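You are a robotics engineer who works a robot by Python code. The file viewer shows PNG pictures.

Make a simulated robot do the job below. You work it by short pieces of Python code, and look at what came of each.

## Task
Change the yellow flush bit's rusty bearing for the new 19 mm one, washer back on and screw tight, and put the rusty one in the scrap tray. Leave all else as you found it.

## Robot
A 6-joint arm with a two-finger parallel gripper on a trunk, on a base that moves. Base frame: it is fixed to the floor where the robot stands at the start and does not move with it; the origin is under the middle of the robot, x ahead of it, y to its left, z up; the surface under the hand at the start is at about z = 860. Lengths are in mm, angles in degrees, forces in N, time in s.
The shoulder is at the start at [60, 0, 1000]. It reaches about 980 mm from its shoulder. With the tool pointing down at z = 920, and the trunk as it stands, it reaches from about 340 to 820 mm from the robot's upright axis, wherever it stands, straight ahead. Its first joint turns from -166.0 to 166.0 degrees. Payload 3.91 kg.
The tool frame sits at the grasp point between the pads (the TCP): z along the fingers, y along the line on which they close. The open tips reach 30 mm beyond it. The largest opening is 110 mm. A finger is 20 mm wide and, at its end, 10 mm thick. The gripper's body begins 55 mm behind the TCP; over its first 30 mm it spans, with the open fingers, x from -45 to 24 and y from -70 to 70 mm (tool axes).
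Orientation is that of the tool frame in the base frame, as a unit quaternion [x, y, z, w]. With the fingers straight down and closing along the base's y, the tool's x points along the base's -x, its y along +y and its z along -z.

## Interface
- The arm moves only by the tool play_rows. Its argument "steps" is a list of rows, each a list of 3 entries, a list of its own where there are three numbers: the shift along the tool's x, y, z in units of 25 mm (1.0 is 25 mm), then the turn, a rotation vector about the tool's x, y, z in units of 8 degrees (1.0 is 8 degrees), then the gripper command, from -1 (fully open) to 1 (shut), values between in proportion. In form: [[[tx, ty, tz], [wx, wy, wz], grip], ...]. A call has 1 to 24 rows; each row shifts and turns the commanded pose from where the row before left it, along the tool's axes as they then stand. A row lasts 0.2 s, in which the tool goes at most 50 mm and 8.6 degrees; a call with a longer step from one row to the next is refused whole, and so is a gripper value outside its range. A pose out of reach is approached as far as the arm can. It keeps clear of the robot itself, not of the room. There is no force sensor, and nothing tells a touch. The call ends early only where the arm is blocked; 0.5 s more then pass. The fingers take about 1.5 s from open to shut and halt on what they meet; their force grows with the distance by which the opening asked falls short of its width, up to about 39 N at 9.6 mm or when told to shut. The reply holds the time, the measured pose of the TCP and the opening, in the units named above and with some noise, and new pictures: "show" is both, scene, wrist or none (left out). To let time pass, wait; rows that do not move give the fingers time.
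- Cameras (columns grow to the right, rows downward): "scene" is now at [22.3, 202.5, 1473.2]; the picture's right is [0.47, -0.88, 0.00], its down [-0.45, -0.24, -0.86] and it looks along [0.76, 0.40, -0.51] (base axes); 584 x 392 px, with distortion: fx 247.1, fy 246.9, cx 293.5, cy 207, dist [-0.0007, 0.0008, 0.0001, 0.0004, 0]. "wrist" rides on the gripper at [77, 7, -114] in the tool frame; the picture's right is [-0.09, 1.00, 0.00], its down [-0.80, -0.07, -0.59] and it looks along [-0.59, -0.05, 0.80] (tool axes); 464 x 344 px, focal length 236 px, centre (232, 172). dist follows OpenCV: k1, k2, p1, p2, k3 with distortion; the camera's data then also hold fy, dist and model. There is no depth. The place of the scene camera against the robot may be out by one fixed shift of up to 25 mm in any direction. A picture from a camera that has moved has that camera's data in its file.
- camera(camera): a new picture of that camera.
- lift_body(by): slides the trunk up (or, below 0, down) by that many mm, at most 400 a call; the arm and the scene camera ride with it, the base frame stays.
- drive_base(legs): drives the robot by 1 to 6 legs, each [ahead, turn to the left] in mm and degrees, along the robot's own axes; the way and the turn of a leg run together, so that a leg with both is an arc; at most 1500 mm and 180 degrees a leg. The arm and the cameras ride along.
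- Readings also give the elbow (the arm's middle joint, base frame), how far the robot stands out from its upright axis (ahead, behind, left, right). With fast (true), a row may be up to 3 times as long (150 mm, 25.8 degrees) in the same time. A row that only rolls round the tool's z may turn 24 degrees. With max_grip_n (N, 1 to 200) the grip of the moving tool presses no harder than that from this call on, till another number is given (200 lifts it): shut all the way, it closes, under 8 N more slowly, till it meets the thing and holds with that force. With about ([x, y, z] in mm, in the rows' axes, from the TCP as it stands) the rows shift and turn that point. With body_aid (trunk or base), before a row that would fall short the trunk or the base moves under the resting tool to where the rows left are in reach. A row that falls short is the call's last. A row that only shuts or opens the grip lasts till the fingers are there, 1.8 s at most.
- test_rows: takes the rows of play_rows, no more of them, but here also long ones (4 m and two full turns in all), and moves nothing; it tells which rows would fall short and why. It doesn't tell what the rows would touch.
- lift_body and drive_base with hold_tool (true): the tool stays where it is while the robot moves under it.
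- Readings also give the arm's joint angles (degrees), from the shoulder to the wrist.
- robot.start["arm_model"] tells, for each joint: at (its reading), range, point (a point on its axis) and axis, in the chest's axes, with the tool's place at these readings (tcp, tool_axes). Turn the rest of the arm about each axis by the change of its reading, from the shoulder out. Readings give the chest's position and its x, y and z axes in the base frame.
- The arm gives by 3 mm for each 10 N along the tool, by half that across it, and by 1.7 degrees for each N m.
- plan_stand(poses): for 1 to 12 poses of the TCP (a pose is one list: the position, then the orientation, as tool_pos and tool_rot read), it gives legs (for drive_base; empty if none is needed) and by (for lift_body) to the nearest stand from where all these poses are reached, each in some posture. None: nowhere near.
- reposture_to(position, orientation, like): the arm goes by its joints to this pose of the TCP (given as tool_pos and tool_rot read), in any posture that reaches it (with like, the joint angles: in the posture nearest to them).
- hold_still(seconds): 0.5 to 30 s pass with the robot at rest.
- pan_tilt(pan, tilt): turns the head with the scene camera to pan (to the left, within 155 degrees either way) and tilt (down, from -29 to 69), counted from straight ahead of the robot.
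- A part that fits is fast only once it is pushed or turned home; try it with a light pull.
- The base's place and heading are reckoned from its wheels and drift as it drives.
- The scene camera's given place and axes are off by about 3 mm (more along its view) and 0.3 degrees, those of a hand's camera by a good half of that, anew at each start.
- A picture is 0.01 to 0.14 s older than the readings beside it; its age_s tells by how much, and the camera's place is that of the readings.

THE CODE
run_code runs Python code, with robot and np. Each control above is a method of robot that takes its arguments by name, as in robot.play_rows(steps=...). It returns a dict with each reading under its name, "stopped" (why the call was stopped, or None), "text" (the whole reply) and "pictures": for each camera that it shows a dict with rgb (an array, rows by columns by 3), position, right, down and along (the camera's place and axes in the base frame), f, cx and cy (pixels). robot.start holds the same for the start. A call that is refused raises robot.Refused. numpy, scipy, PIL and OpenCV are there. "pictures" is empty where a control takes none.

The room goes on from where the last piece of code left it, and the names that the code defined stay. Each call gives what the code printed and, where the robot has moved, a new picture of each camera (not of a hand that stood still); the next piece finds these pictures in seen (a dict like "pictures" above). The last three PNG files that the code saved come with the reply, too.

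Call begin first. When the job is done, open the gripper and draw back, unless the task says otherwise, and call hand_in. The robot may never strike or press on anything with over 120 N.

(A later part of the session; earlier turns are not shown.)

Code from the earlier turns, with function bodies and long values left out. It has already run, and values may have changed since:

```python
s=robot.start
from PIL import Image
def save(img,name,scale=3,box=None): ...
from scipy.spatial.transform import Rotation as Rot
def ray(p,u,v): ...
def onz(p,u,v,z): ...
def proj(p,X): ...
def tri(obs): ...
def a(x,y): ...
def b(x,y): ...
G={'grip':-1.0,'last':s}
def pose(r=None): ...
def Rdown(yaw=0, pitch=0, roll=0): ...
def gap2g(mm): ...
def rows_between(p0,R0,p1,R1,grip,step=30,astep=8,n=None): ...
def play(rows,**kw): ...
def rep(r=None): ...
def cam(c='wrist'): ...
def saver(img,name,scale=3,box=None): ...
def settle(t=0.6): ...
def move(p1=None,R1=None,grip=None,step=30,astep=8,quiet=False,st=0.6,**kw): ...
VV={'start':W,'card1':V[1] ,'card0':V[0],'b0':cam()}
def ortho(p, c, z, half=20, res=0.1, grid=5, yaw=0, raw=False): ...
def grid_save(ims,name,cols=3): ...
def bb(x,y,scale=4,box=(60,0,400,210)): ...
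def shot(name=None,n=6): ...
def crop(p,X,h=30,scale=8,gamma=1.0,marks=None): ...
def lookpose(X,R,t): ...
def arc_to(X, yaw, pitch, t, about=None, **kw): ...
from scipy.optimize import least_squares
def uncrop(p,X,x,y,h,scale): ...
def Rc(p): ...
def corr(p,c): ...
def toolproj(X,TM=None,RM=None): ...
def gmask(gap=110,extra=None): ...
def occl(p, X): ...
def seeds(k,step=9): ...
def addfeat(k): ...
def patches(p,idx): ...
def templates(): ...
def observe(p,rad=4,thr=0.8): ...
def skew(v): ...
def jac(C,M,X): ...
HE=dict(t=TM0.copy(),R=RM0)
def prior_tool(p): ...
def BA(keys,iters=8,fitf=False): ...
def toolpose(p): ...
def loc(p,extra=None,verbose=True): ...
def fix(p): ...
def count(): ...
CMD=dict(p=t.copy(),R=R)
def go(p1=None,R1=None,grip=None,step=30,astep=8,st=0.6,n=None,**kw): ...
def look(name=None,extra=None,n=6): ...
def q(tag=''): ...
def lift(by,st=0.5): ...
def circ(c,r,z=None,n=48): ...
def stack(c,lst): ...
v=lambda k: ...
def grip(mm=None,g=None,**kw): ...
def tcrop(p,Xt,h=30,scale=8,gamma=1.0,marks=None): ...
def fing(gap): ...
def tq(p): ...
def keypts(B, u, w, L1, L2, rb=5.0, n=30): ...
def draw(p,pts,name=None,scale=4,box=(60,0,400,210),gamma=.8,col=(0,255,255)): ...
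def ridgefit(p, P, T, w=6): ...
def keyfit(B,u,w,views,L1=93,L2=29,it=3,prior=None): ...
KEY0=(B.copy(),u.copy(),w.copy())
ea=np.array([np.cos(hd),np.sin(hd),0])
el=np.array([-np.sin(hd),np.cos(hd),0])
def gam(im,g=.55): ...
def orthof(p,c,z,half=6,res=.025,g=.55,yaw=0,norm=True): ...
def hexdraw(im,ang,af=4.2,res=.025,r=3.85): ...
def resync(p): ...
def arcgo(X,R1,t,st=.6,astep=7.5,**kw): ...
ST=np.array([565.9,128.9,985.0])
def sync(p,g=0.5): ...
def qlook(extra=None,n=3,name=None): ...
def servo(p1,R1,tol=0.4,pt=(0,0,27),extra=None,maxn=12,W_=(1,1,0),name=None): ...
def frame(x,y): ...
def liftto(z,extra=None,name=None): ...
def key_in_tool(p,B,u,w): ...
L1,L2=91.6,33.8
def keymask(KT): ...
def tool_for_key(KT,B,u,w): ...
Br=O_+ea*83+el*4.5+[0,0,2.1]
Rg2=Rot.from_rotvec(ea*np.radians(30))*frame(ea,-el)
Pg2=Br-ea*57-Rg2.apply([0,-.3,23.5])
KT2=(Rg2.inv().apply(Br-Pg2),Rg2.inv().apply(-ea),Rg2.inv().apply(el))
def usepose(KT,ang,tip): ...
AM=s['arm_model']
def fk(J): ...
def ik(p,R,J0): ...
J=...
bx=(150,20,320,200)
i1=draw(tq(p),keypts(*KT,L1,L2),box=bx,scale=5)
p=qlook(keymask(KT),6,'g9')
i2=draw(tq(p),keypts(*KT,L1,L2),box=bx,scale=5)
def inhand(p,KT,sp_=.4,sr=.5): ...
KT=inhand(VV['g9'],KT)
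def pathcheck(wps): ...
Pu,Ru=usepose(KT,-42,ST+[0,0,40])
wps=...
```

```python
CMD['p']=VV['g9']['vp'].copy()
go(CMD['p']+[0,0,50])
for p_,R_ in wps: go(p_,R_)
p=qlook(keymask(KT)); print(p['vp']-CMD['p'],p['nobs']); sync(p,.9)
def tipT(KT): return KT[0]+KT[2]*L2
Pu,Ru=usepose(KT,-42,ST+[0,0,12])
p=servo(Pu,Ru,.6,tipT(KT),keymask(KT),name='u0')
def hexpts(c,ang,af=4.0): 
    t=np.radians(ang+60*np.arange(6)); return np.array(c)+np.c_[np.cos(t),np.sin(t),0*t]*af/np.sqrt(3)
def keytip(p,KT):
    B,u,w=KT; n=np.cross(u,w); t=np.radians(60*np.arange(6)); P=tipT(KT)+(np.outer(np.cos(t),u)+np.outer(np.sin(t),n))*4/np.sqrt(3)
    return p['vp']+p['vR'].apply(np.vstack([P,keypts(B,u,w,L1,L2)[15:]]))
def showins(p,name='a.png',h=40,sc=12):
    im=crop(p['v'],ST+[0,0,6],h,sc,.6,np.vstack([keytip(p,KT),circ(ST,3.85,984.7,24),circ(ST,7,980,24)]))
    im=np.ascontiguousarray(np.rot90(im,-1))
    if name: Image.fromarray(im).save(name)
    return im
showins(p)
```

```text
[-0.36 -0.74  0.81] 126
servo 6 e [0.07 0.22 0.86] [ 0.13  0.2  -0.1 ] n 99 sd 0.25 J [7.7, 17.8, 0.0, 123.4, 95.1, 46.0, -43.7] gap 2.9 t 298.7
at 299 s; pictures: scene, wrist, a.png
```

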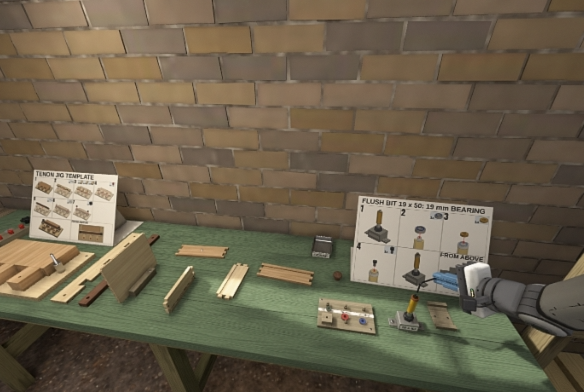

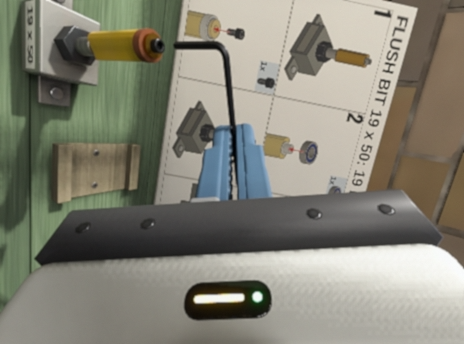

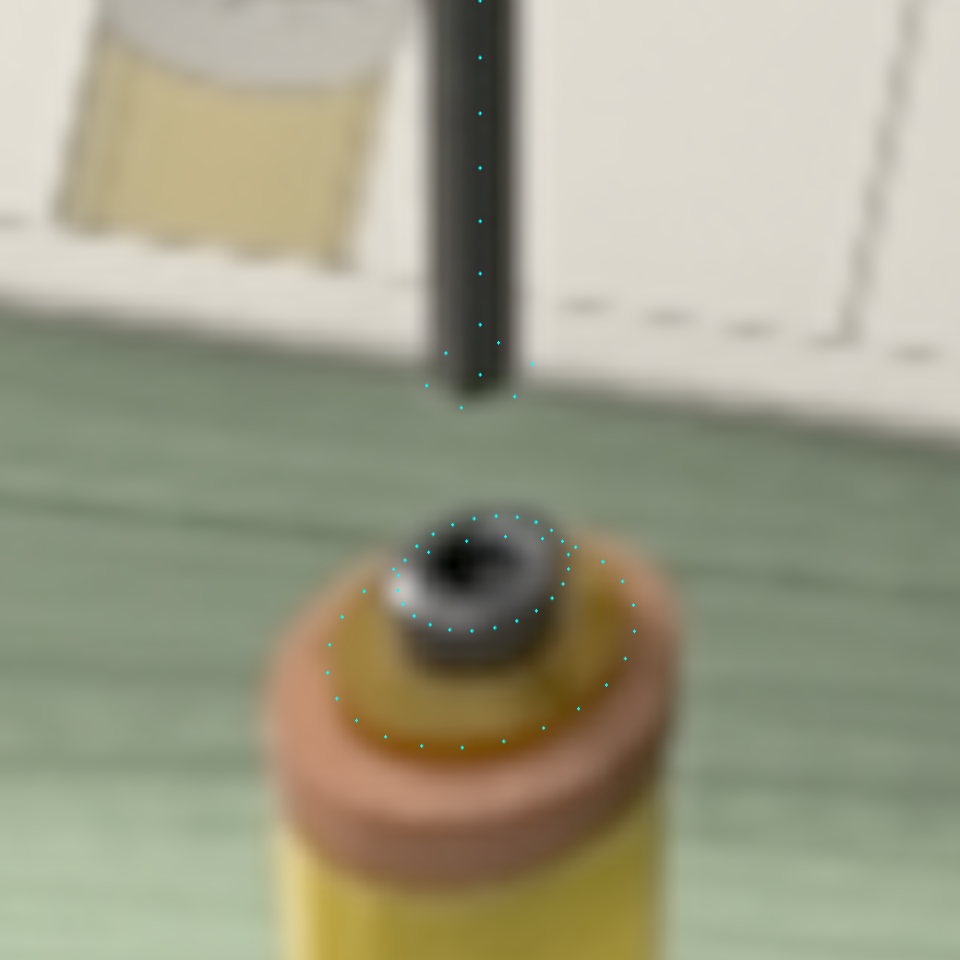

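```python
Pu,Ru=usepose(KT,-41.5,ST+[0,0,3.5])
p=servo(Pu,Ru,.28,tipT(KT),keymask(KT),name='u1',maxn=25)
def tipw(p): return p['vp']+p['vR'].apply(tipT(KT))
ims=[showins(p,None,24,10)]; print(tipw(p)-ST)
zc=tipw(p)[2]-ST[2]
for d in [0.5,-1.5,-3.0]:
    lift(d-zc); zc=d; p=qlook(keymask(KT),4); print(d,tipw(p)-ST,np.degrees((p['vR']*Ru.inv()).as_rotvec()),p['gap']); ims.append(showins(p,None,24,10))
grid_save(ims,'a.png',4)
```

```text
servo 25 e [ 0.36 -0.02 -0.53] [ 0.07  0.2  -0.09] n 105 sd 0.25 J [7.8, 19.0, 0.0, 123.4, 95.8, 46.4, -45.4] gap 2.9 t 325.3
[ 0.36 -0.02  2.97]
0.5 [0.51 0.06 0.43] [ 0.09  0.19 -0.09] 2.9
-1.5 [ 0.53 -0.01 -0.57] [ 0.36  0.24 -0.12] 2.9
-3.0 [ 0.53 -0.09 -0.83] [ 0.61  0.29 -0.14] 2.9
at 329 s; pictures: scene, wrist, a.png
```

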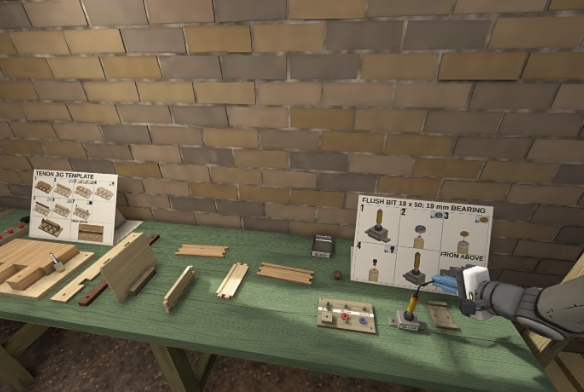

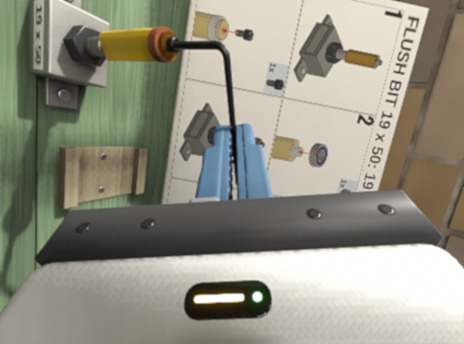

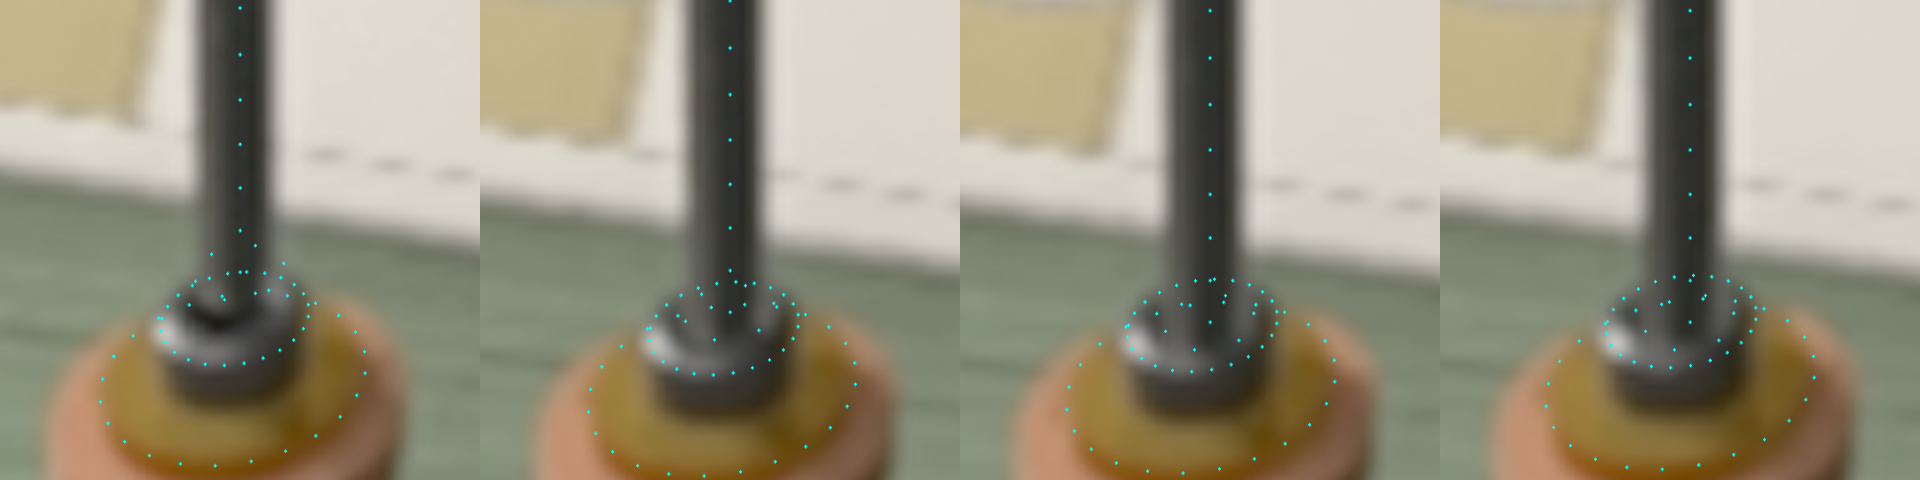

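```python
def keycmd(ang,off,**kw):
    P_,R_=usepose(KT,ang,ST+np.array(off,float)); return go(P_,R_,**kw)
def kq(tag='',n=3):
    p=qlook(keymask(KT),n); u_=p['vR'].apply(KT[1]); w_=p['vR'].apply(KT[2])
    print(tag,'tip',tipw(p)-ST,'ang',round(np.degrees(np.arctan2(u_[1],u_[0])),2),'tilt',np.degrees(w_[:2]),'gap',p['gap'],'n',p['nobs']); return p
for ang,off in [(-41.5,(-.4,0,-2.6)),(-39,(-.3,.2,-2.6)),(-44,(-.3,-.2,-2.6)),(-41.5,(0,0,-2.6))]:
    keycmd(ang,off); p=kq(str((ang,off)))
    if tipw(p)[2]-ST[2]<-1.9: break
showins(p,'a.png',30,12);
```

```text
(-41.5, (-0.4, 0, -2.6)) tip [ 0.33  0.09 -0.78] ang -41.69 tilt [-0.28  0.63] gap 2.9 n 95
(-39, (-0.3, 0.2, -2.6)) tip [-0.44  0.44 -0.73] ang -39.27 tilt [-0.26  0.72] gap 2.9 n 98
(-44, (-0.3, -0.2, -2.6)) tip [-0.11 -0.74 -0.95] ang -43.96 tilt [-0.32  0.61] gap 2.9 n 102
(-41.5, (0, 0, -2.6)) tip [-0.12 -0.38 -1.29] ang -41.42 tilt [-0.09  0.64] gap 2.9 n 94
at 333 s; pictures: scene, wrist, a.png
```

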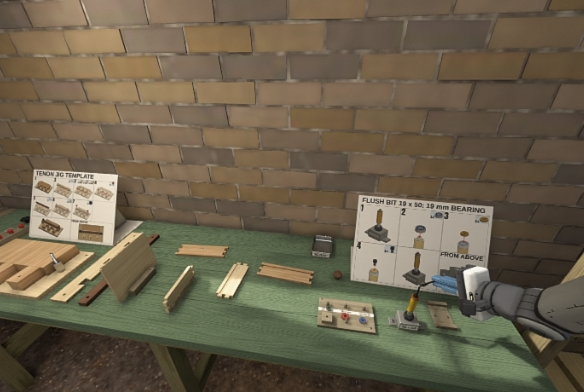

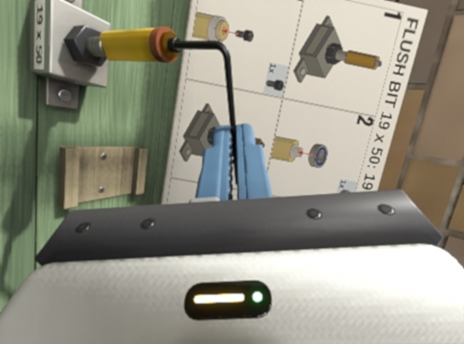

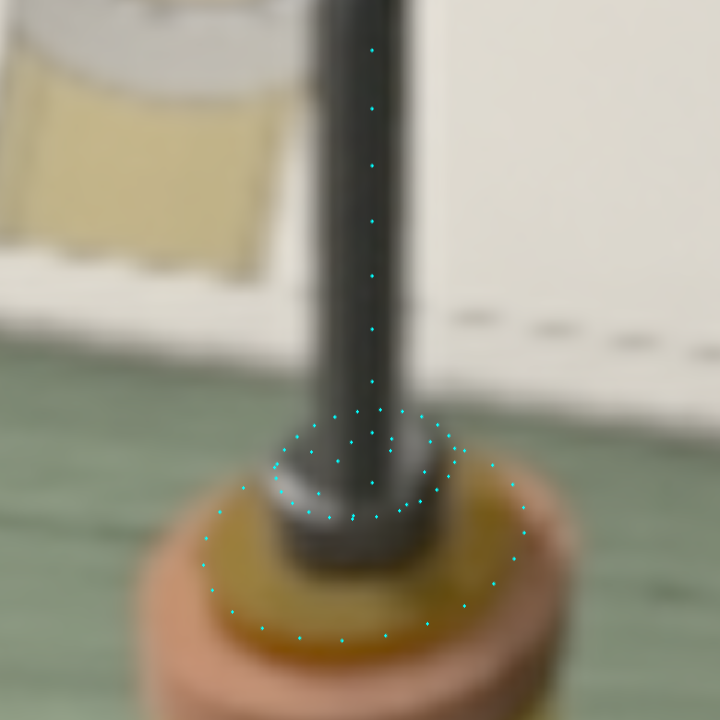

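```python
for ang,off in [(-41.5,(-.1,-.3,-3.6)),(-38,(-.1,-.3,-3.6)),(-45,(-.1,-.3,-3.6)),(-41.5,(.2,-.3,-3.6)),(-41.5,(-.3,-.1,-3.6))]:
    keycmd(ang,off); p=kq(str((ang,off)))
    if tipw(p)[2]-ST[2]<-2.4: break
showins(p,'a.png',30,12);
```

```text
(-41.5, (-0.1, -0.3, -3.6)) tip [-0.08 -0.39 -1.3 ] ang -41.42 tilt [-0.09  0.65] gap 2.9 n 94
(-38, (-0.1, -0.3, -3.6)) tip [-0.15  0.2  -0.81] ang -37.95 tilt [-0.24  0.79] gap 2.9 n 88
(-45, (-0.1, -0.3, -3.6)) tip [-0.31  0.21 -1.57] ang -45.34 tilt [-0.12  0.69] gap 2.9 n 97
(-41.5, (0.2, -0.3, -3.6)) tip [-0.11  0.47 -1.73] ang -41.77 tilt [-0.26  1.15] gap 3.1 n 95
(-41.5, (-0.3, -0.1, -3.6)) tip [-0.14  0.58 -1.74] ang -41.87 tilt [-0.14  1.02] gap 3.1 n 94
at 338 s; pictures: scene, wrist, a.png
```

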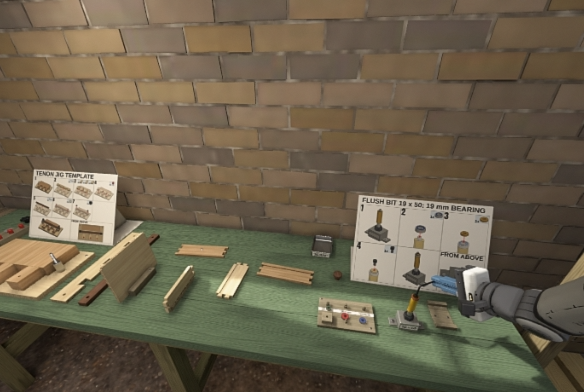

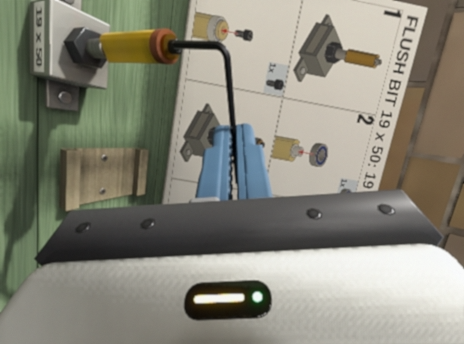

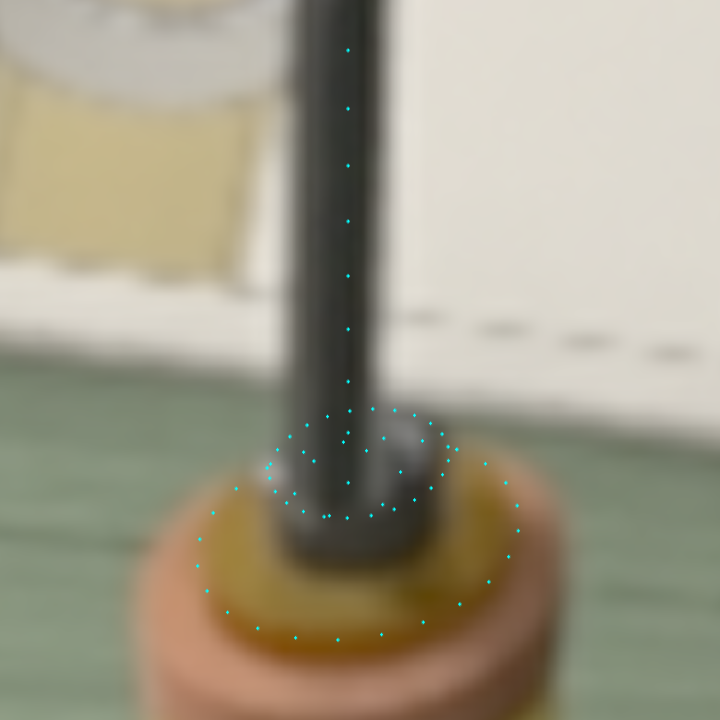

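```python
def plain(p,X=None,h=18,sc=16,g=.5): return np.ascontiguousarray(np.rot90(crop(p['v'],ST+[0,0,1] if X is None else X,h,sc,g),-1))
pa=qlook(keymask(KT),12)
lift(6); pb=kq('up',12)
grid_save([plain(VV['u1']),plain(pa),plain(pb)],'a.png',3)
for p in (VV['u1'],pa,pb): inhand(p,KT,1,2)
grid_save([draw(tq(p),keypts(*KT,L1,L2),box=(160,25,260,145),scale=6) for p in (VV['u1'],pa,pb)],'b.png',3)
```

```text
up tip [-0.09  0.26  1.41] ang -41.82 tilt [0.14 0.29] gap 3.1 n 99
inhand 23 [ 0.29  0.15 -0.36 -0.19  0.42 -0.27]
inhand 23 [ 0.26  0.93 -1.18 -0.42  1.24  0.6 ]
inhand 23 [ 0.23  0.2  -0.33 -0.17  0.37 -0.  ]
at 340 s; pictures: scene, wrist, a.png, b.png
```

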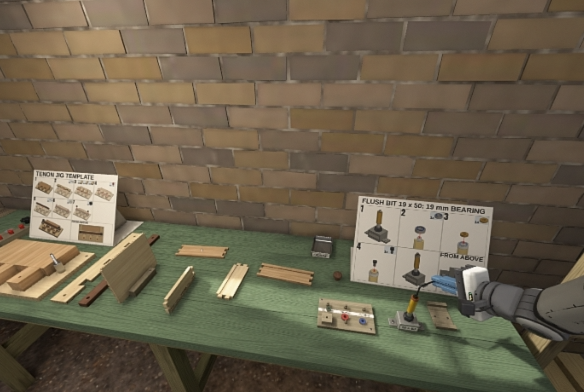

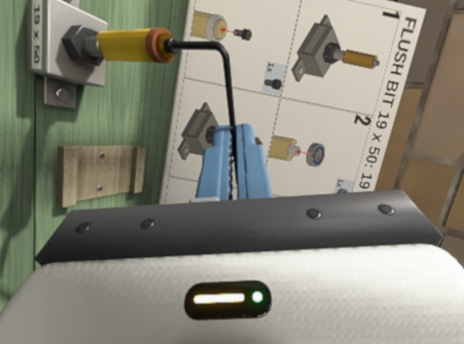

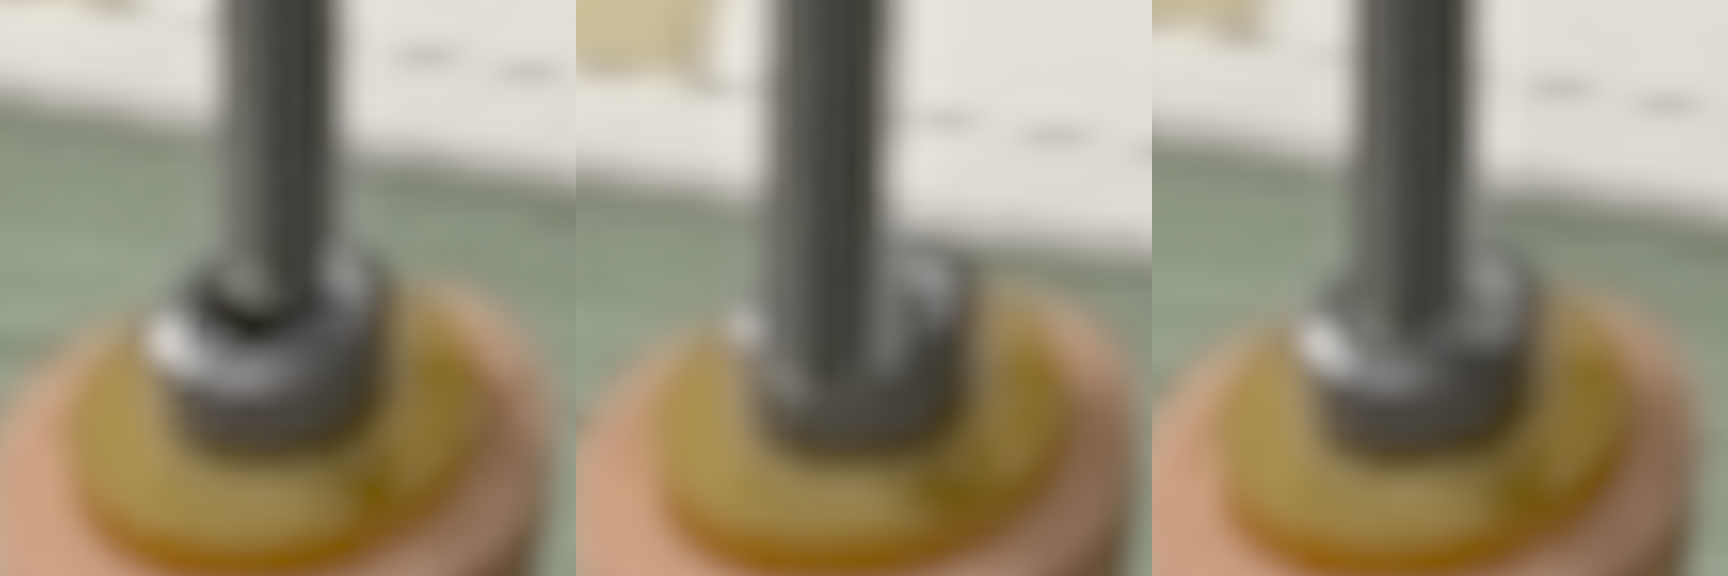

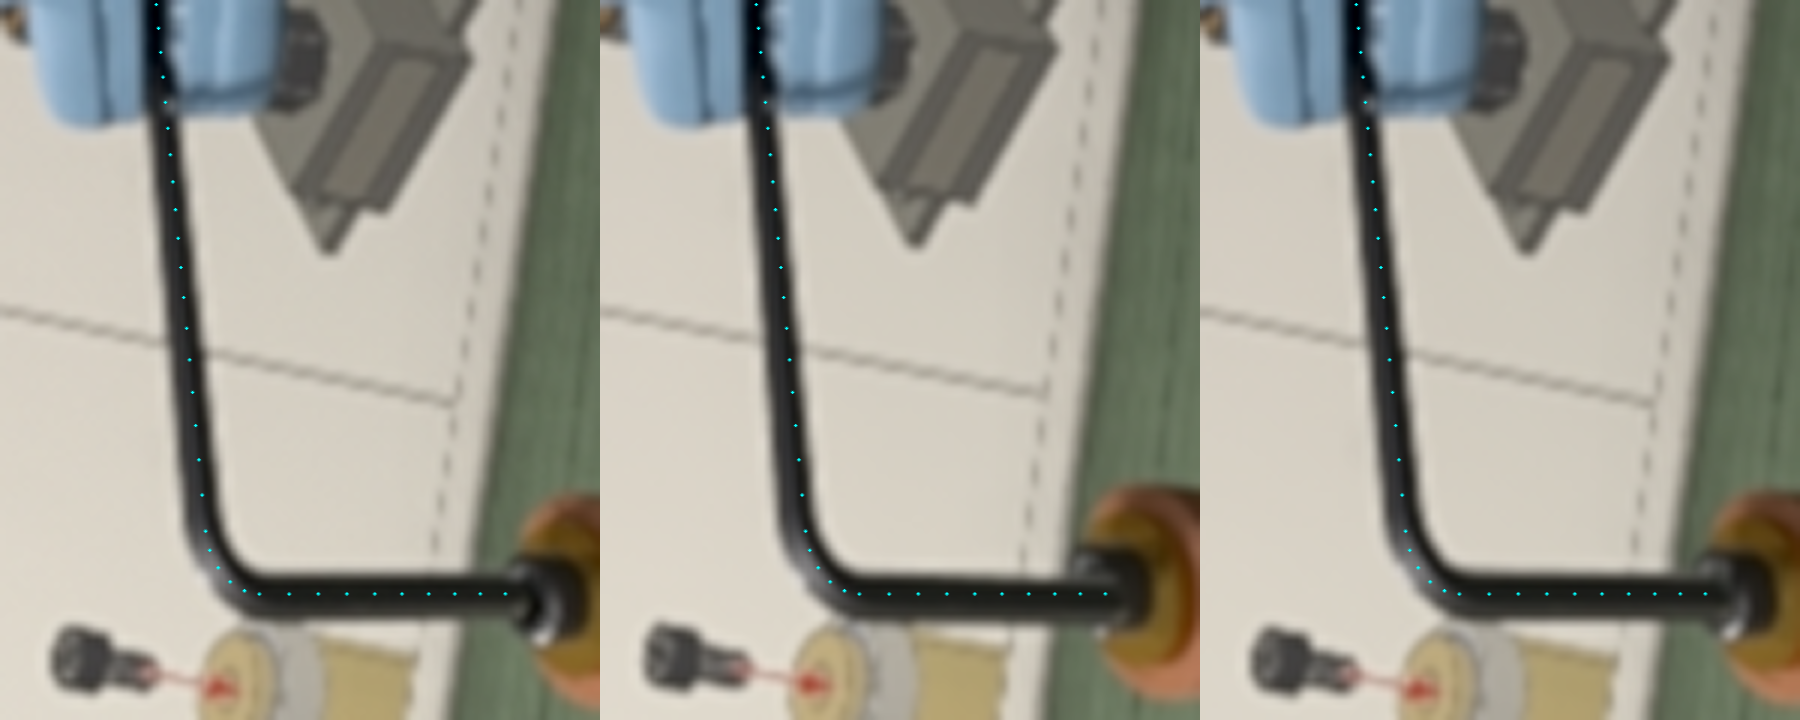

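```python
def fixedcrop(p,marks=None,h=14,sc=16,g=.55): return np.ascontiguousarray(np.rot90(crop(tq(p),tipT(KT),h,sc,g,marks),-1))
def w2t(p,X): return p['vR'].inv().apply(np.array(X)-p['vp'])
ims=[fixedcrop(p) for p in (VV['u0'],VV['u1'],pb,pa)]+[fixedcrop(p,np.vstack([w2t(p,keytip(p,KT)),w2t(p,circ(ST,3.85,984.7,24)),w2t(p,ST)])) for p in (VV['u0'],VV['u1'],pb,pa)]
grid_save(ims,'a.png',4)
```

```text
at 340 s; pictures: a.png
```

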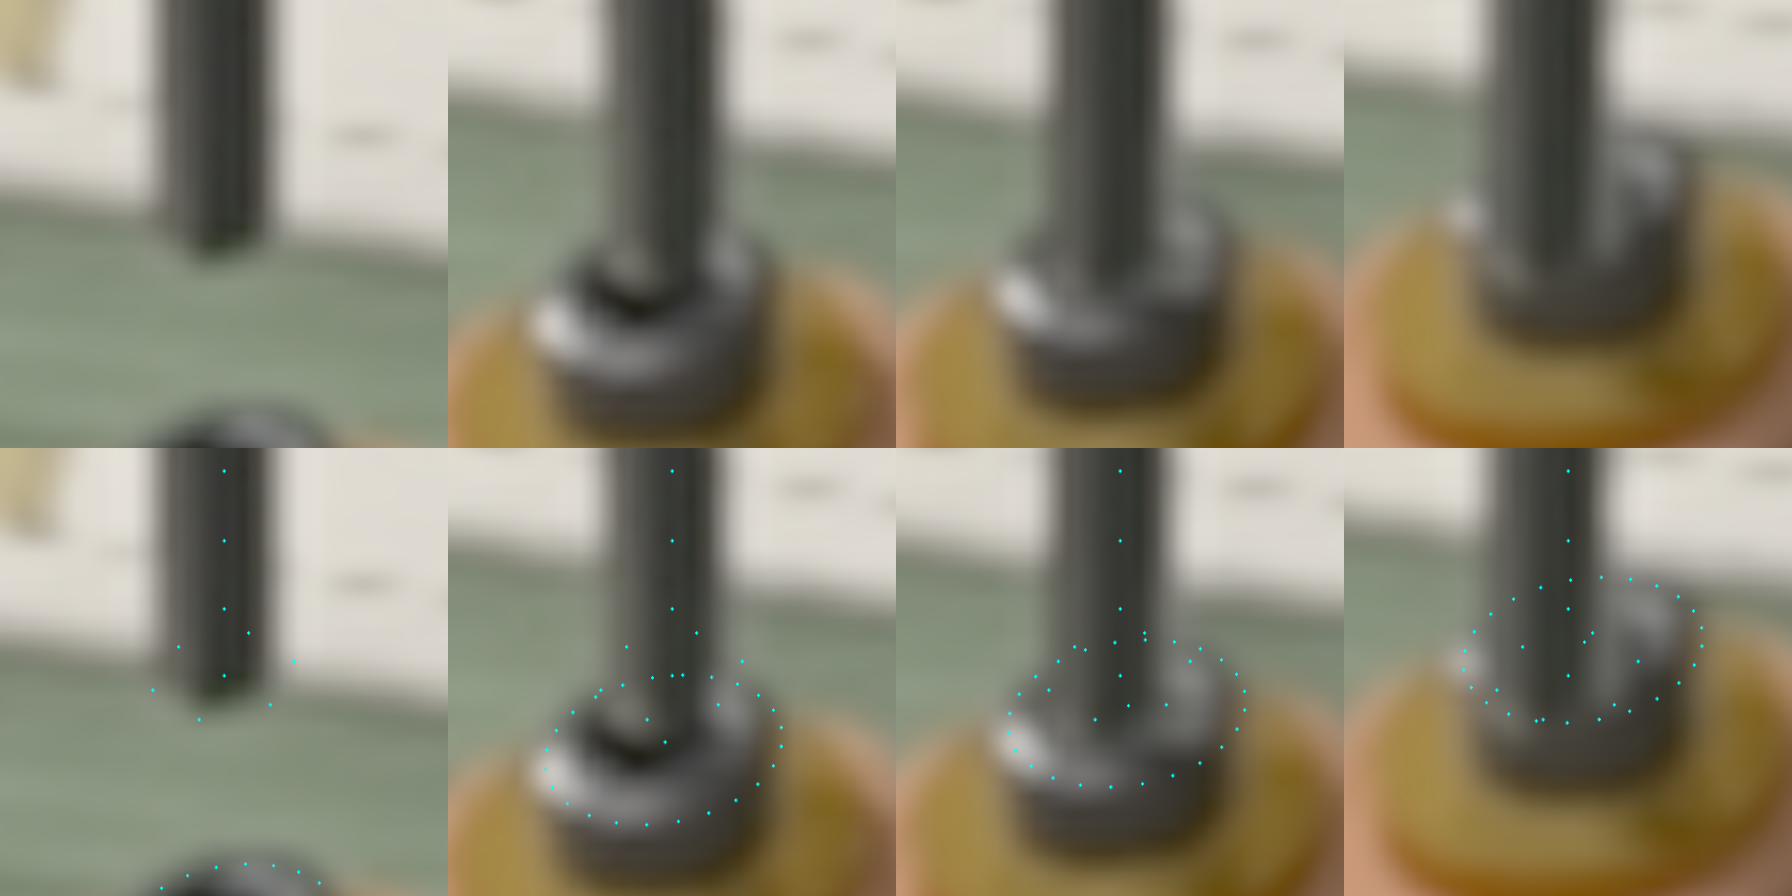

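```python
ims=[fixedcrop(VV[k],np.vstack([w2t(VV[k],keytip(VV[k],KT))])) for k in ('g7','g8','g9','u0')]
B_,u_,w_=KT
ims+= [np.ascontiguousarray(np.rot90(crop(v('g7'),Br+el*L2,14,16,.55,np.vstack([keypts(Br,-ea,el,L1,L2)])),-1)),np.ascontiguousarray(np.rot90(crop(v('g5'),Br+el*L2,14,16,.55,np.vstack([keypts(Br,-ea,el,L1,L2)])),-1)),np.ascontiguousarray(np.rot90(crop(v('g0'),KEY0[0]+KEY0[2]*L2,14,16,.55,keypts(*KEY0,L1,L2)),-1)),crop(v('k3'),KEY0[0]+KEY0[2]*L2,14,16,.55,keypts(*KEY0,L1,L2))]
grid_save(ims,'a.png',4)
```

```text
at 340 s; pictures: a.png
```

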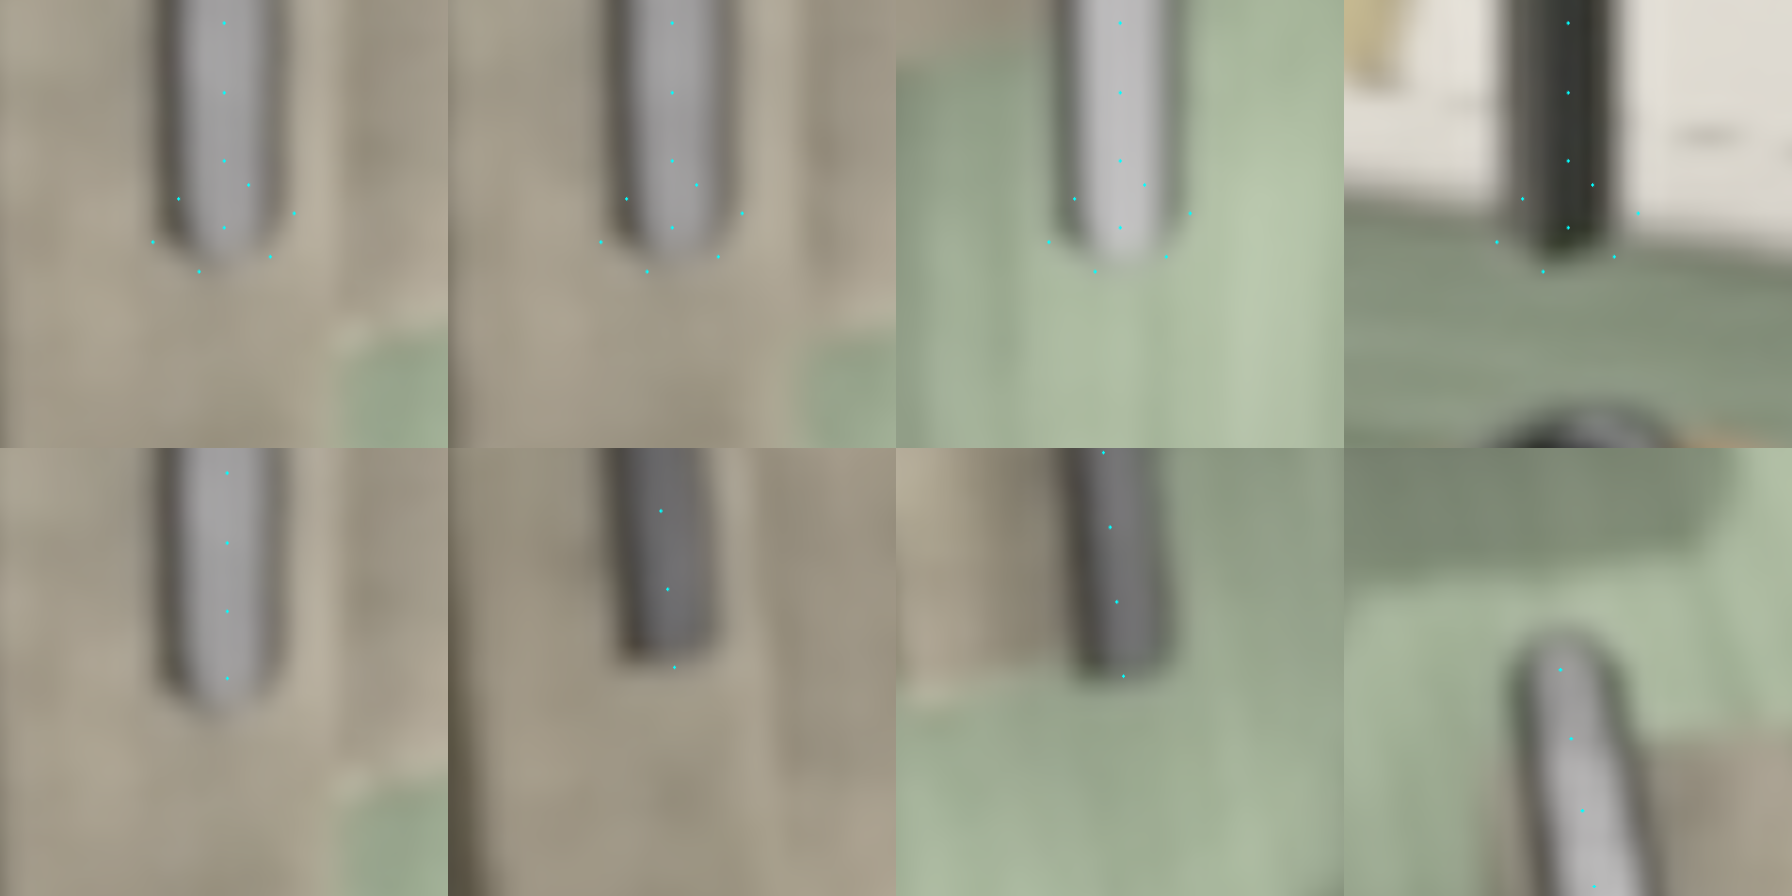

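```python
lift(11); p1=kq('up',12); lift(14); p2=kq('up',12)
grid_save([fixedcrop(p,np.vstack([w2t(p,keytip(p,KT))])) for p in (VV['g9'],VV['u0'],p1,p2)],'a.png',4)
print(G['last']['trunk travel left (down, up)'])
```

```text
up tip [ 0.31  0.23 12.23] ang -41.82 tilt [0.1  0.29] gap 3.1 n 97
up tip [-0.27 -0.09 26.28] ang -41.82 tilt [0.12 0.27] gap 3.1 n 108
[-493.0, 117.0]
at 342 s; pictures: scene, wrist, a.png
```

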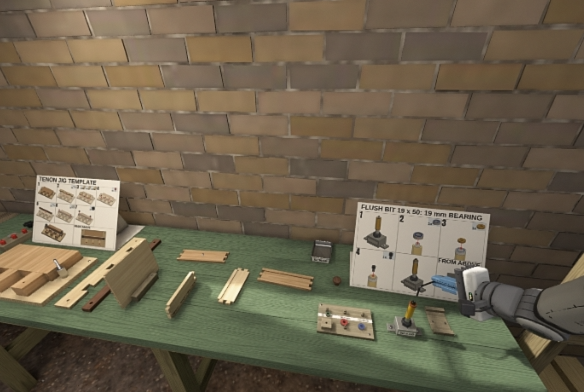

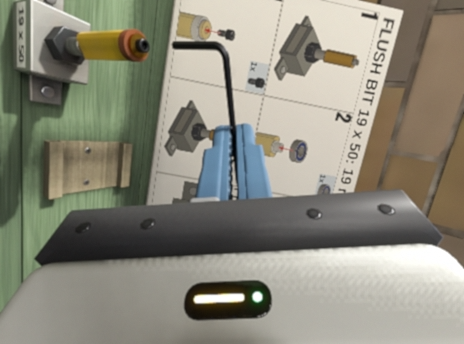

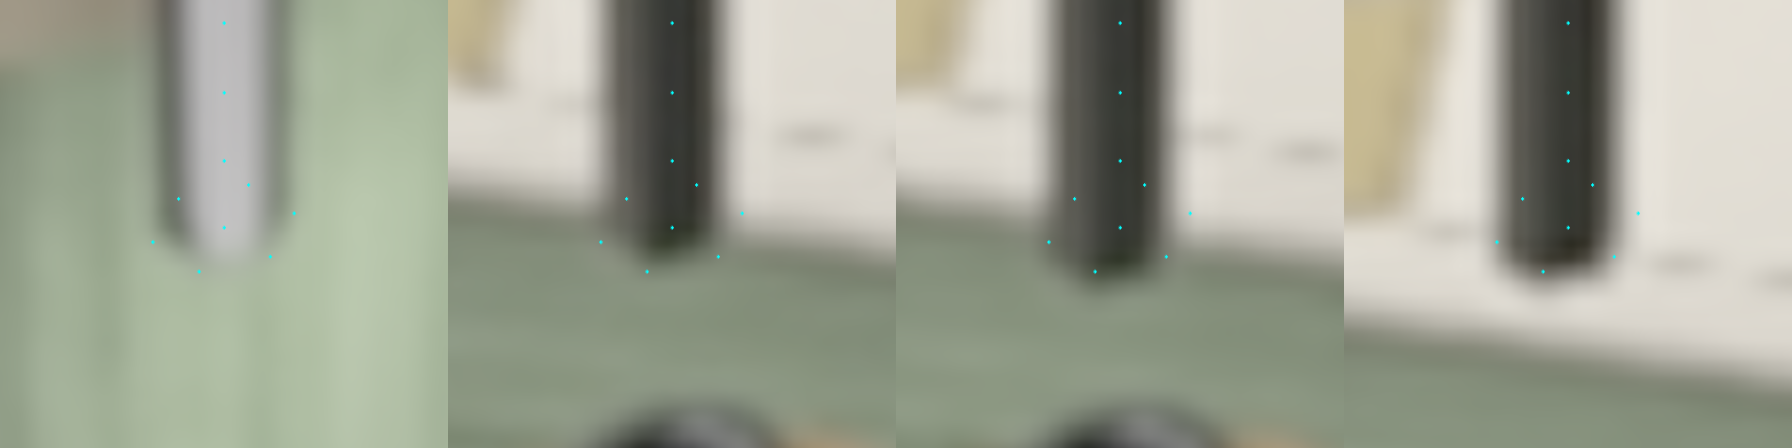

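```python
KTa=KT
def rolled(KT,deg): return (KT[0],KT[1],Rot.from_rotvec(KT[1]*np.radians(deg)).apply(KT[2]))
for d in (-2.8,2.8): print(d,toolproj(tipT(rolled(KT,d)),HE['t'],HE['R'])-toolproj(tipT(KT),HE['t'],HE['R']),rolled(KT,d)[2])
L2=33.6
sg=1 if rolled(KT,1)[2][2]<KT[2][2] else -1
KT=rolled(KTa,sg*3.0); print(KT)
def hover(ang,off,tol=(.25,.25),maxn=30,z=2.5):
    Pu,Ru=usepose(KT,ang,ST+np.r_[off,z]); res=[]
    for i in range(maxn):
        go(Pu+0.02*np.random.randn(3),Ru,st=.5); p=qlook(keymask(KT),2)
        d=ST-p['C']; d[2]=0; d/=np.linalg.norm(d); l=np.cross([0,0,1],d)
        e=tipw(p)-ST-np.r_[off,z]
        if abs(e@d)<tol[0] and abs(e@l)<tol[1] and e[2]>-z+.6: break
        g=.8 if np.linalg.norm(e)>2 else max(.2,1/(i+2)); CMD['p']=CMD['p']+g*e
    print('hover',i+1,'tip',tipw(p)-ST,'d',d[:2]); return p
def trial(p,depth=1.9):
    z0=tipw(p)[2]-ST[2]; lift(-depth-z0); p=kq('  down',4); return p
go(*usepose(KT,-41.5,ST+[0,0,20])); p=kq(); sync(p,.7)
p=hover(-41.5,(0,0)); i1=fixedcrop(p); p=trial(p)
grid_save([i1,fixedcrop(p)],'a.png',2)
```

```text
-2.8 [-1.83  0.55] [ 0.   -0.89  0.46]
2.8 [ 1.9  -0.54] [ 0.   -0.84  0.54]
(array([57.3 , -0.51, 24.41]), array([-1., -0.,  0.]), array([ 0.  , -0.89,  0.45]))
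 tip [ 0.24 -1.09 20.45] ang -41.4 tilt [ 0.01 -0.12] gap 3.1 n 94
hover 20 tip [ 0.03 -0.21  2.32] d [0.78 0.63]
  down tip [ 0.2  -0.25 -0.72] ang -41.48 tilt [-0.1  0. ] gap 3.1 n 77
at 363 s; pictures: scene, wrist, a.png
```

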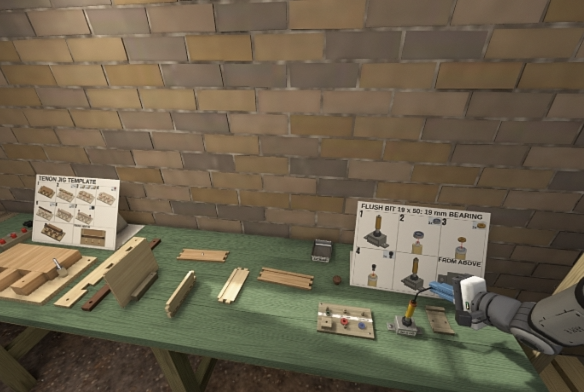

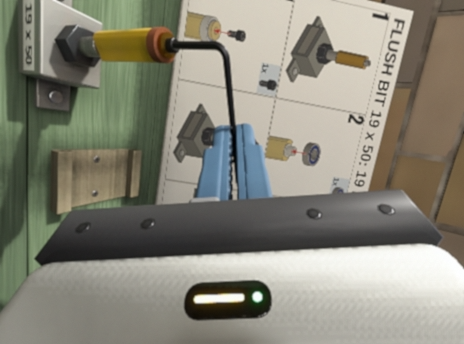

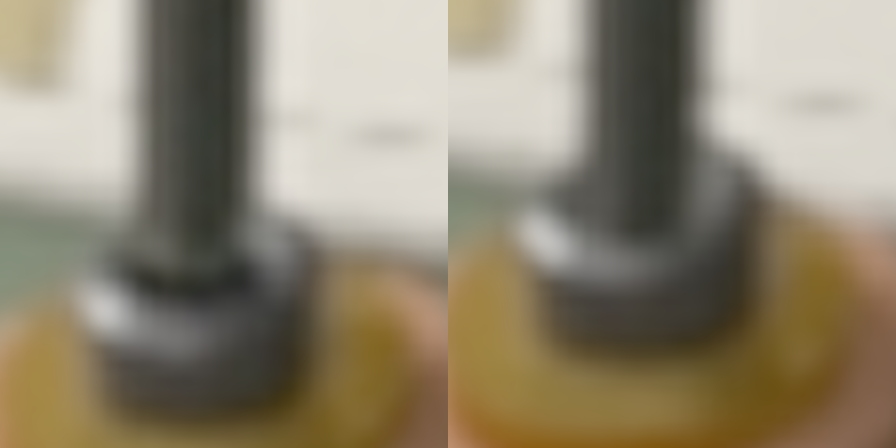

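```python
ims=[fixedcrop(qlook(keymask(KT),8))]
for i in range(3):
    lift(-1.0); p=kq(f'press{i}',8); ims.append(fixedcrop(p)); inhand(p,KT,1,2)
grid_save(ims,'a.png',4)
```

```text
press0 tip [ 0.28 -0.25 -0.92] ang -41.51 tilt [-0.15  0.18] gap 3.1 n 78
inhand 23 [ 0.42  0.32 -1.16 -0.5   1.24 -0.17]
press1 tip [ 0.18 -0.53 -1.45] ang -41.49 tilt [-0.08  0.47] gap 3.1 n 82
inhand 23 [ 0.39  0.69 -2.75 -0.83  2.82  0.4 ]
press2 tip [ 0.28 -0.66 -1.85] ang -41.52 tilt [-0.1   0.69] gap 3.2 n 81
inhand 22 [ 0.47  0.98 -1.64 -0.62  1.71  0.7 ]
at 366 s; pictures: scene, wrist, a.png
```

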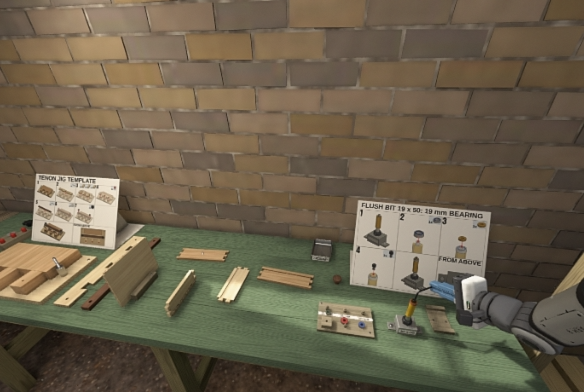

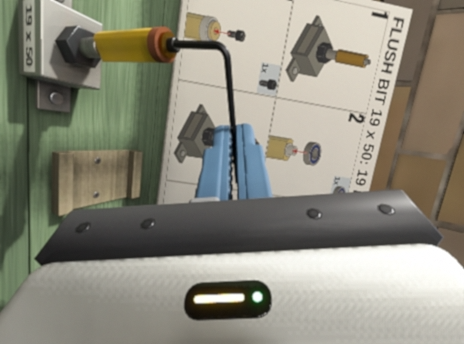

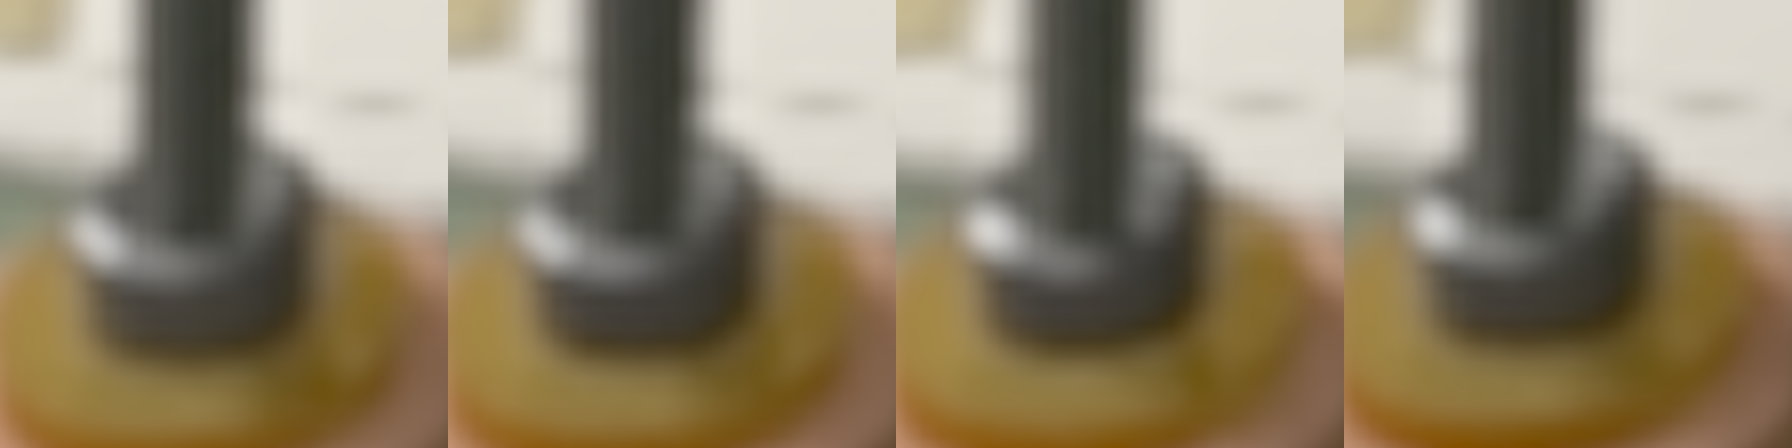

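```python
lift(2.0); p=kq('ease'); ims=[fixedcrop(p)]
print(CMD['p']+CMD['R'].apply(tipT(KT))-ST)
for ang in [-38,-34.5,-31,-45,-48.5,-52]:
    keycmd(ang,(0.1,0,-2.9),astep=2); p=kq(str(ang),6); ims.append(fixedcrop(p))
    if tipw(p)[2]-ST[2]<-2.0: break
grid_save(ims,'a.png',4)
```

```text
ease tip [ 0.06 -0.11 -1.11] ang -41.6 tilt [-0.08  0.53] gap 3.2 n 84
[ 0.01 -0.02 -2.69]
-38 tip [ 0.13  0.01 -1.15] ang -38.21 tilt [-0.07  0.41] gap 3.2 n 80
-34.5 tip [-0.11  0.07 -1.02] ang -34.65 tilt [-0.26  0.58] gap 3.2 n 82
-31 tip [-0.17  0.01 -1.26] ang -31.14 tilt [-0.4   0.55] gap 3.2 n 72
-45 tip [ 0.49  0.3  -1.89] ang -45.28 tilt [-0.06  0.61] gap 3.2 n 87
-48.5 tip [ 0.68 -0.04 -1.66] ang -48.88 tilt [0.01 0.54] gap 3.2 n 90
-52 tip [ 0.45 -0.09 -1.67] ang -52.25 tilt [0.05 0.34] gap 3.2 n 99
at 377 s; pictures: scene, wrist, a.png
```

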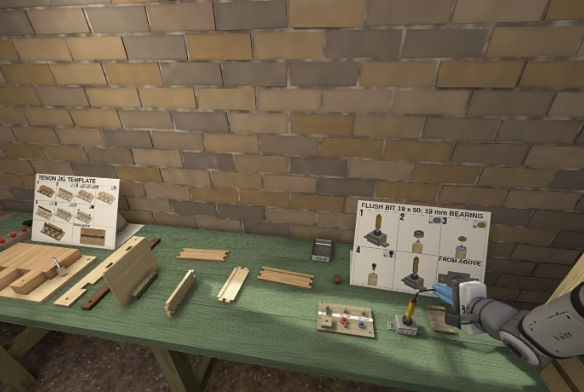

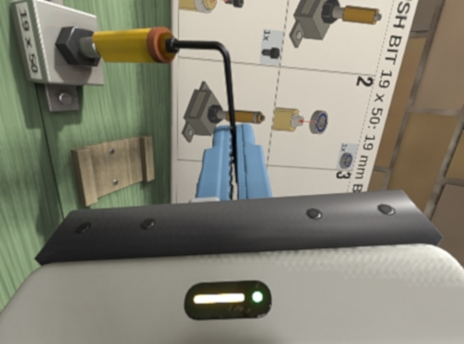

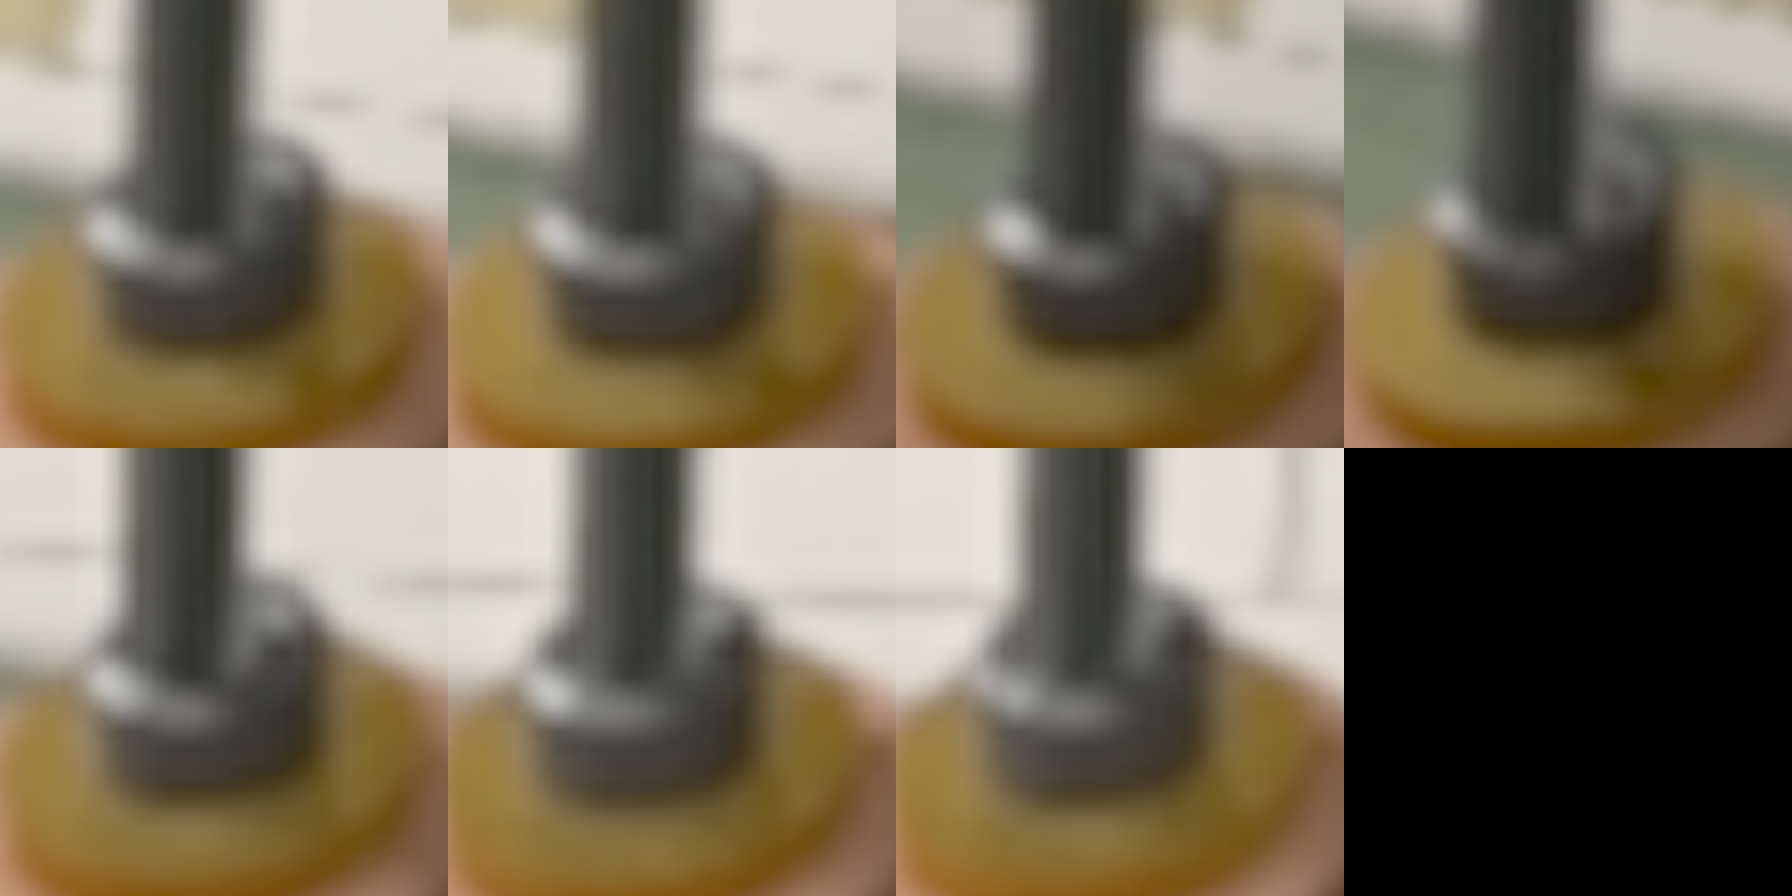

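```python
lift(8); go(*usepose(KT,-41.5,ST+[0,0,27])); p3=kq('up',12); inhand(p3,KT,1,2)
KTb=KT; KT=KTa
ims=[fixedcrop(p,np.vstack([w2t(p,keytip(p,KT))])) for p in (VV['u0'],p2,p3)]
KT=KTb
grid_save(ims,'a.png',3)
grid_save([draw(tq(p),keypts(*KT,L1,L2),box=(160,25,260,145),scale=6) for p in (VV['u0'],p2,p3)],'b.png',3)
```

```text
up tip [ 0.15 -1.61 27.72] ang -41.42 tilt [-0.16 -0.01] gap 3.2 n 100
inhand 23 [ 0.37  0.23 -1.35 -0.53  1.42 -0.  ]
at 380 s; pictures: scene, wrist, a.png, b.png
```

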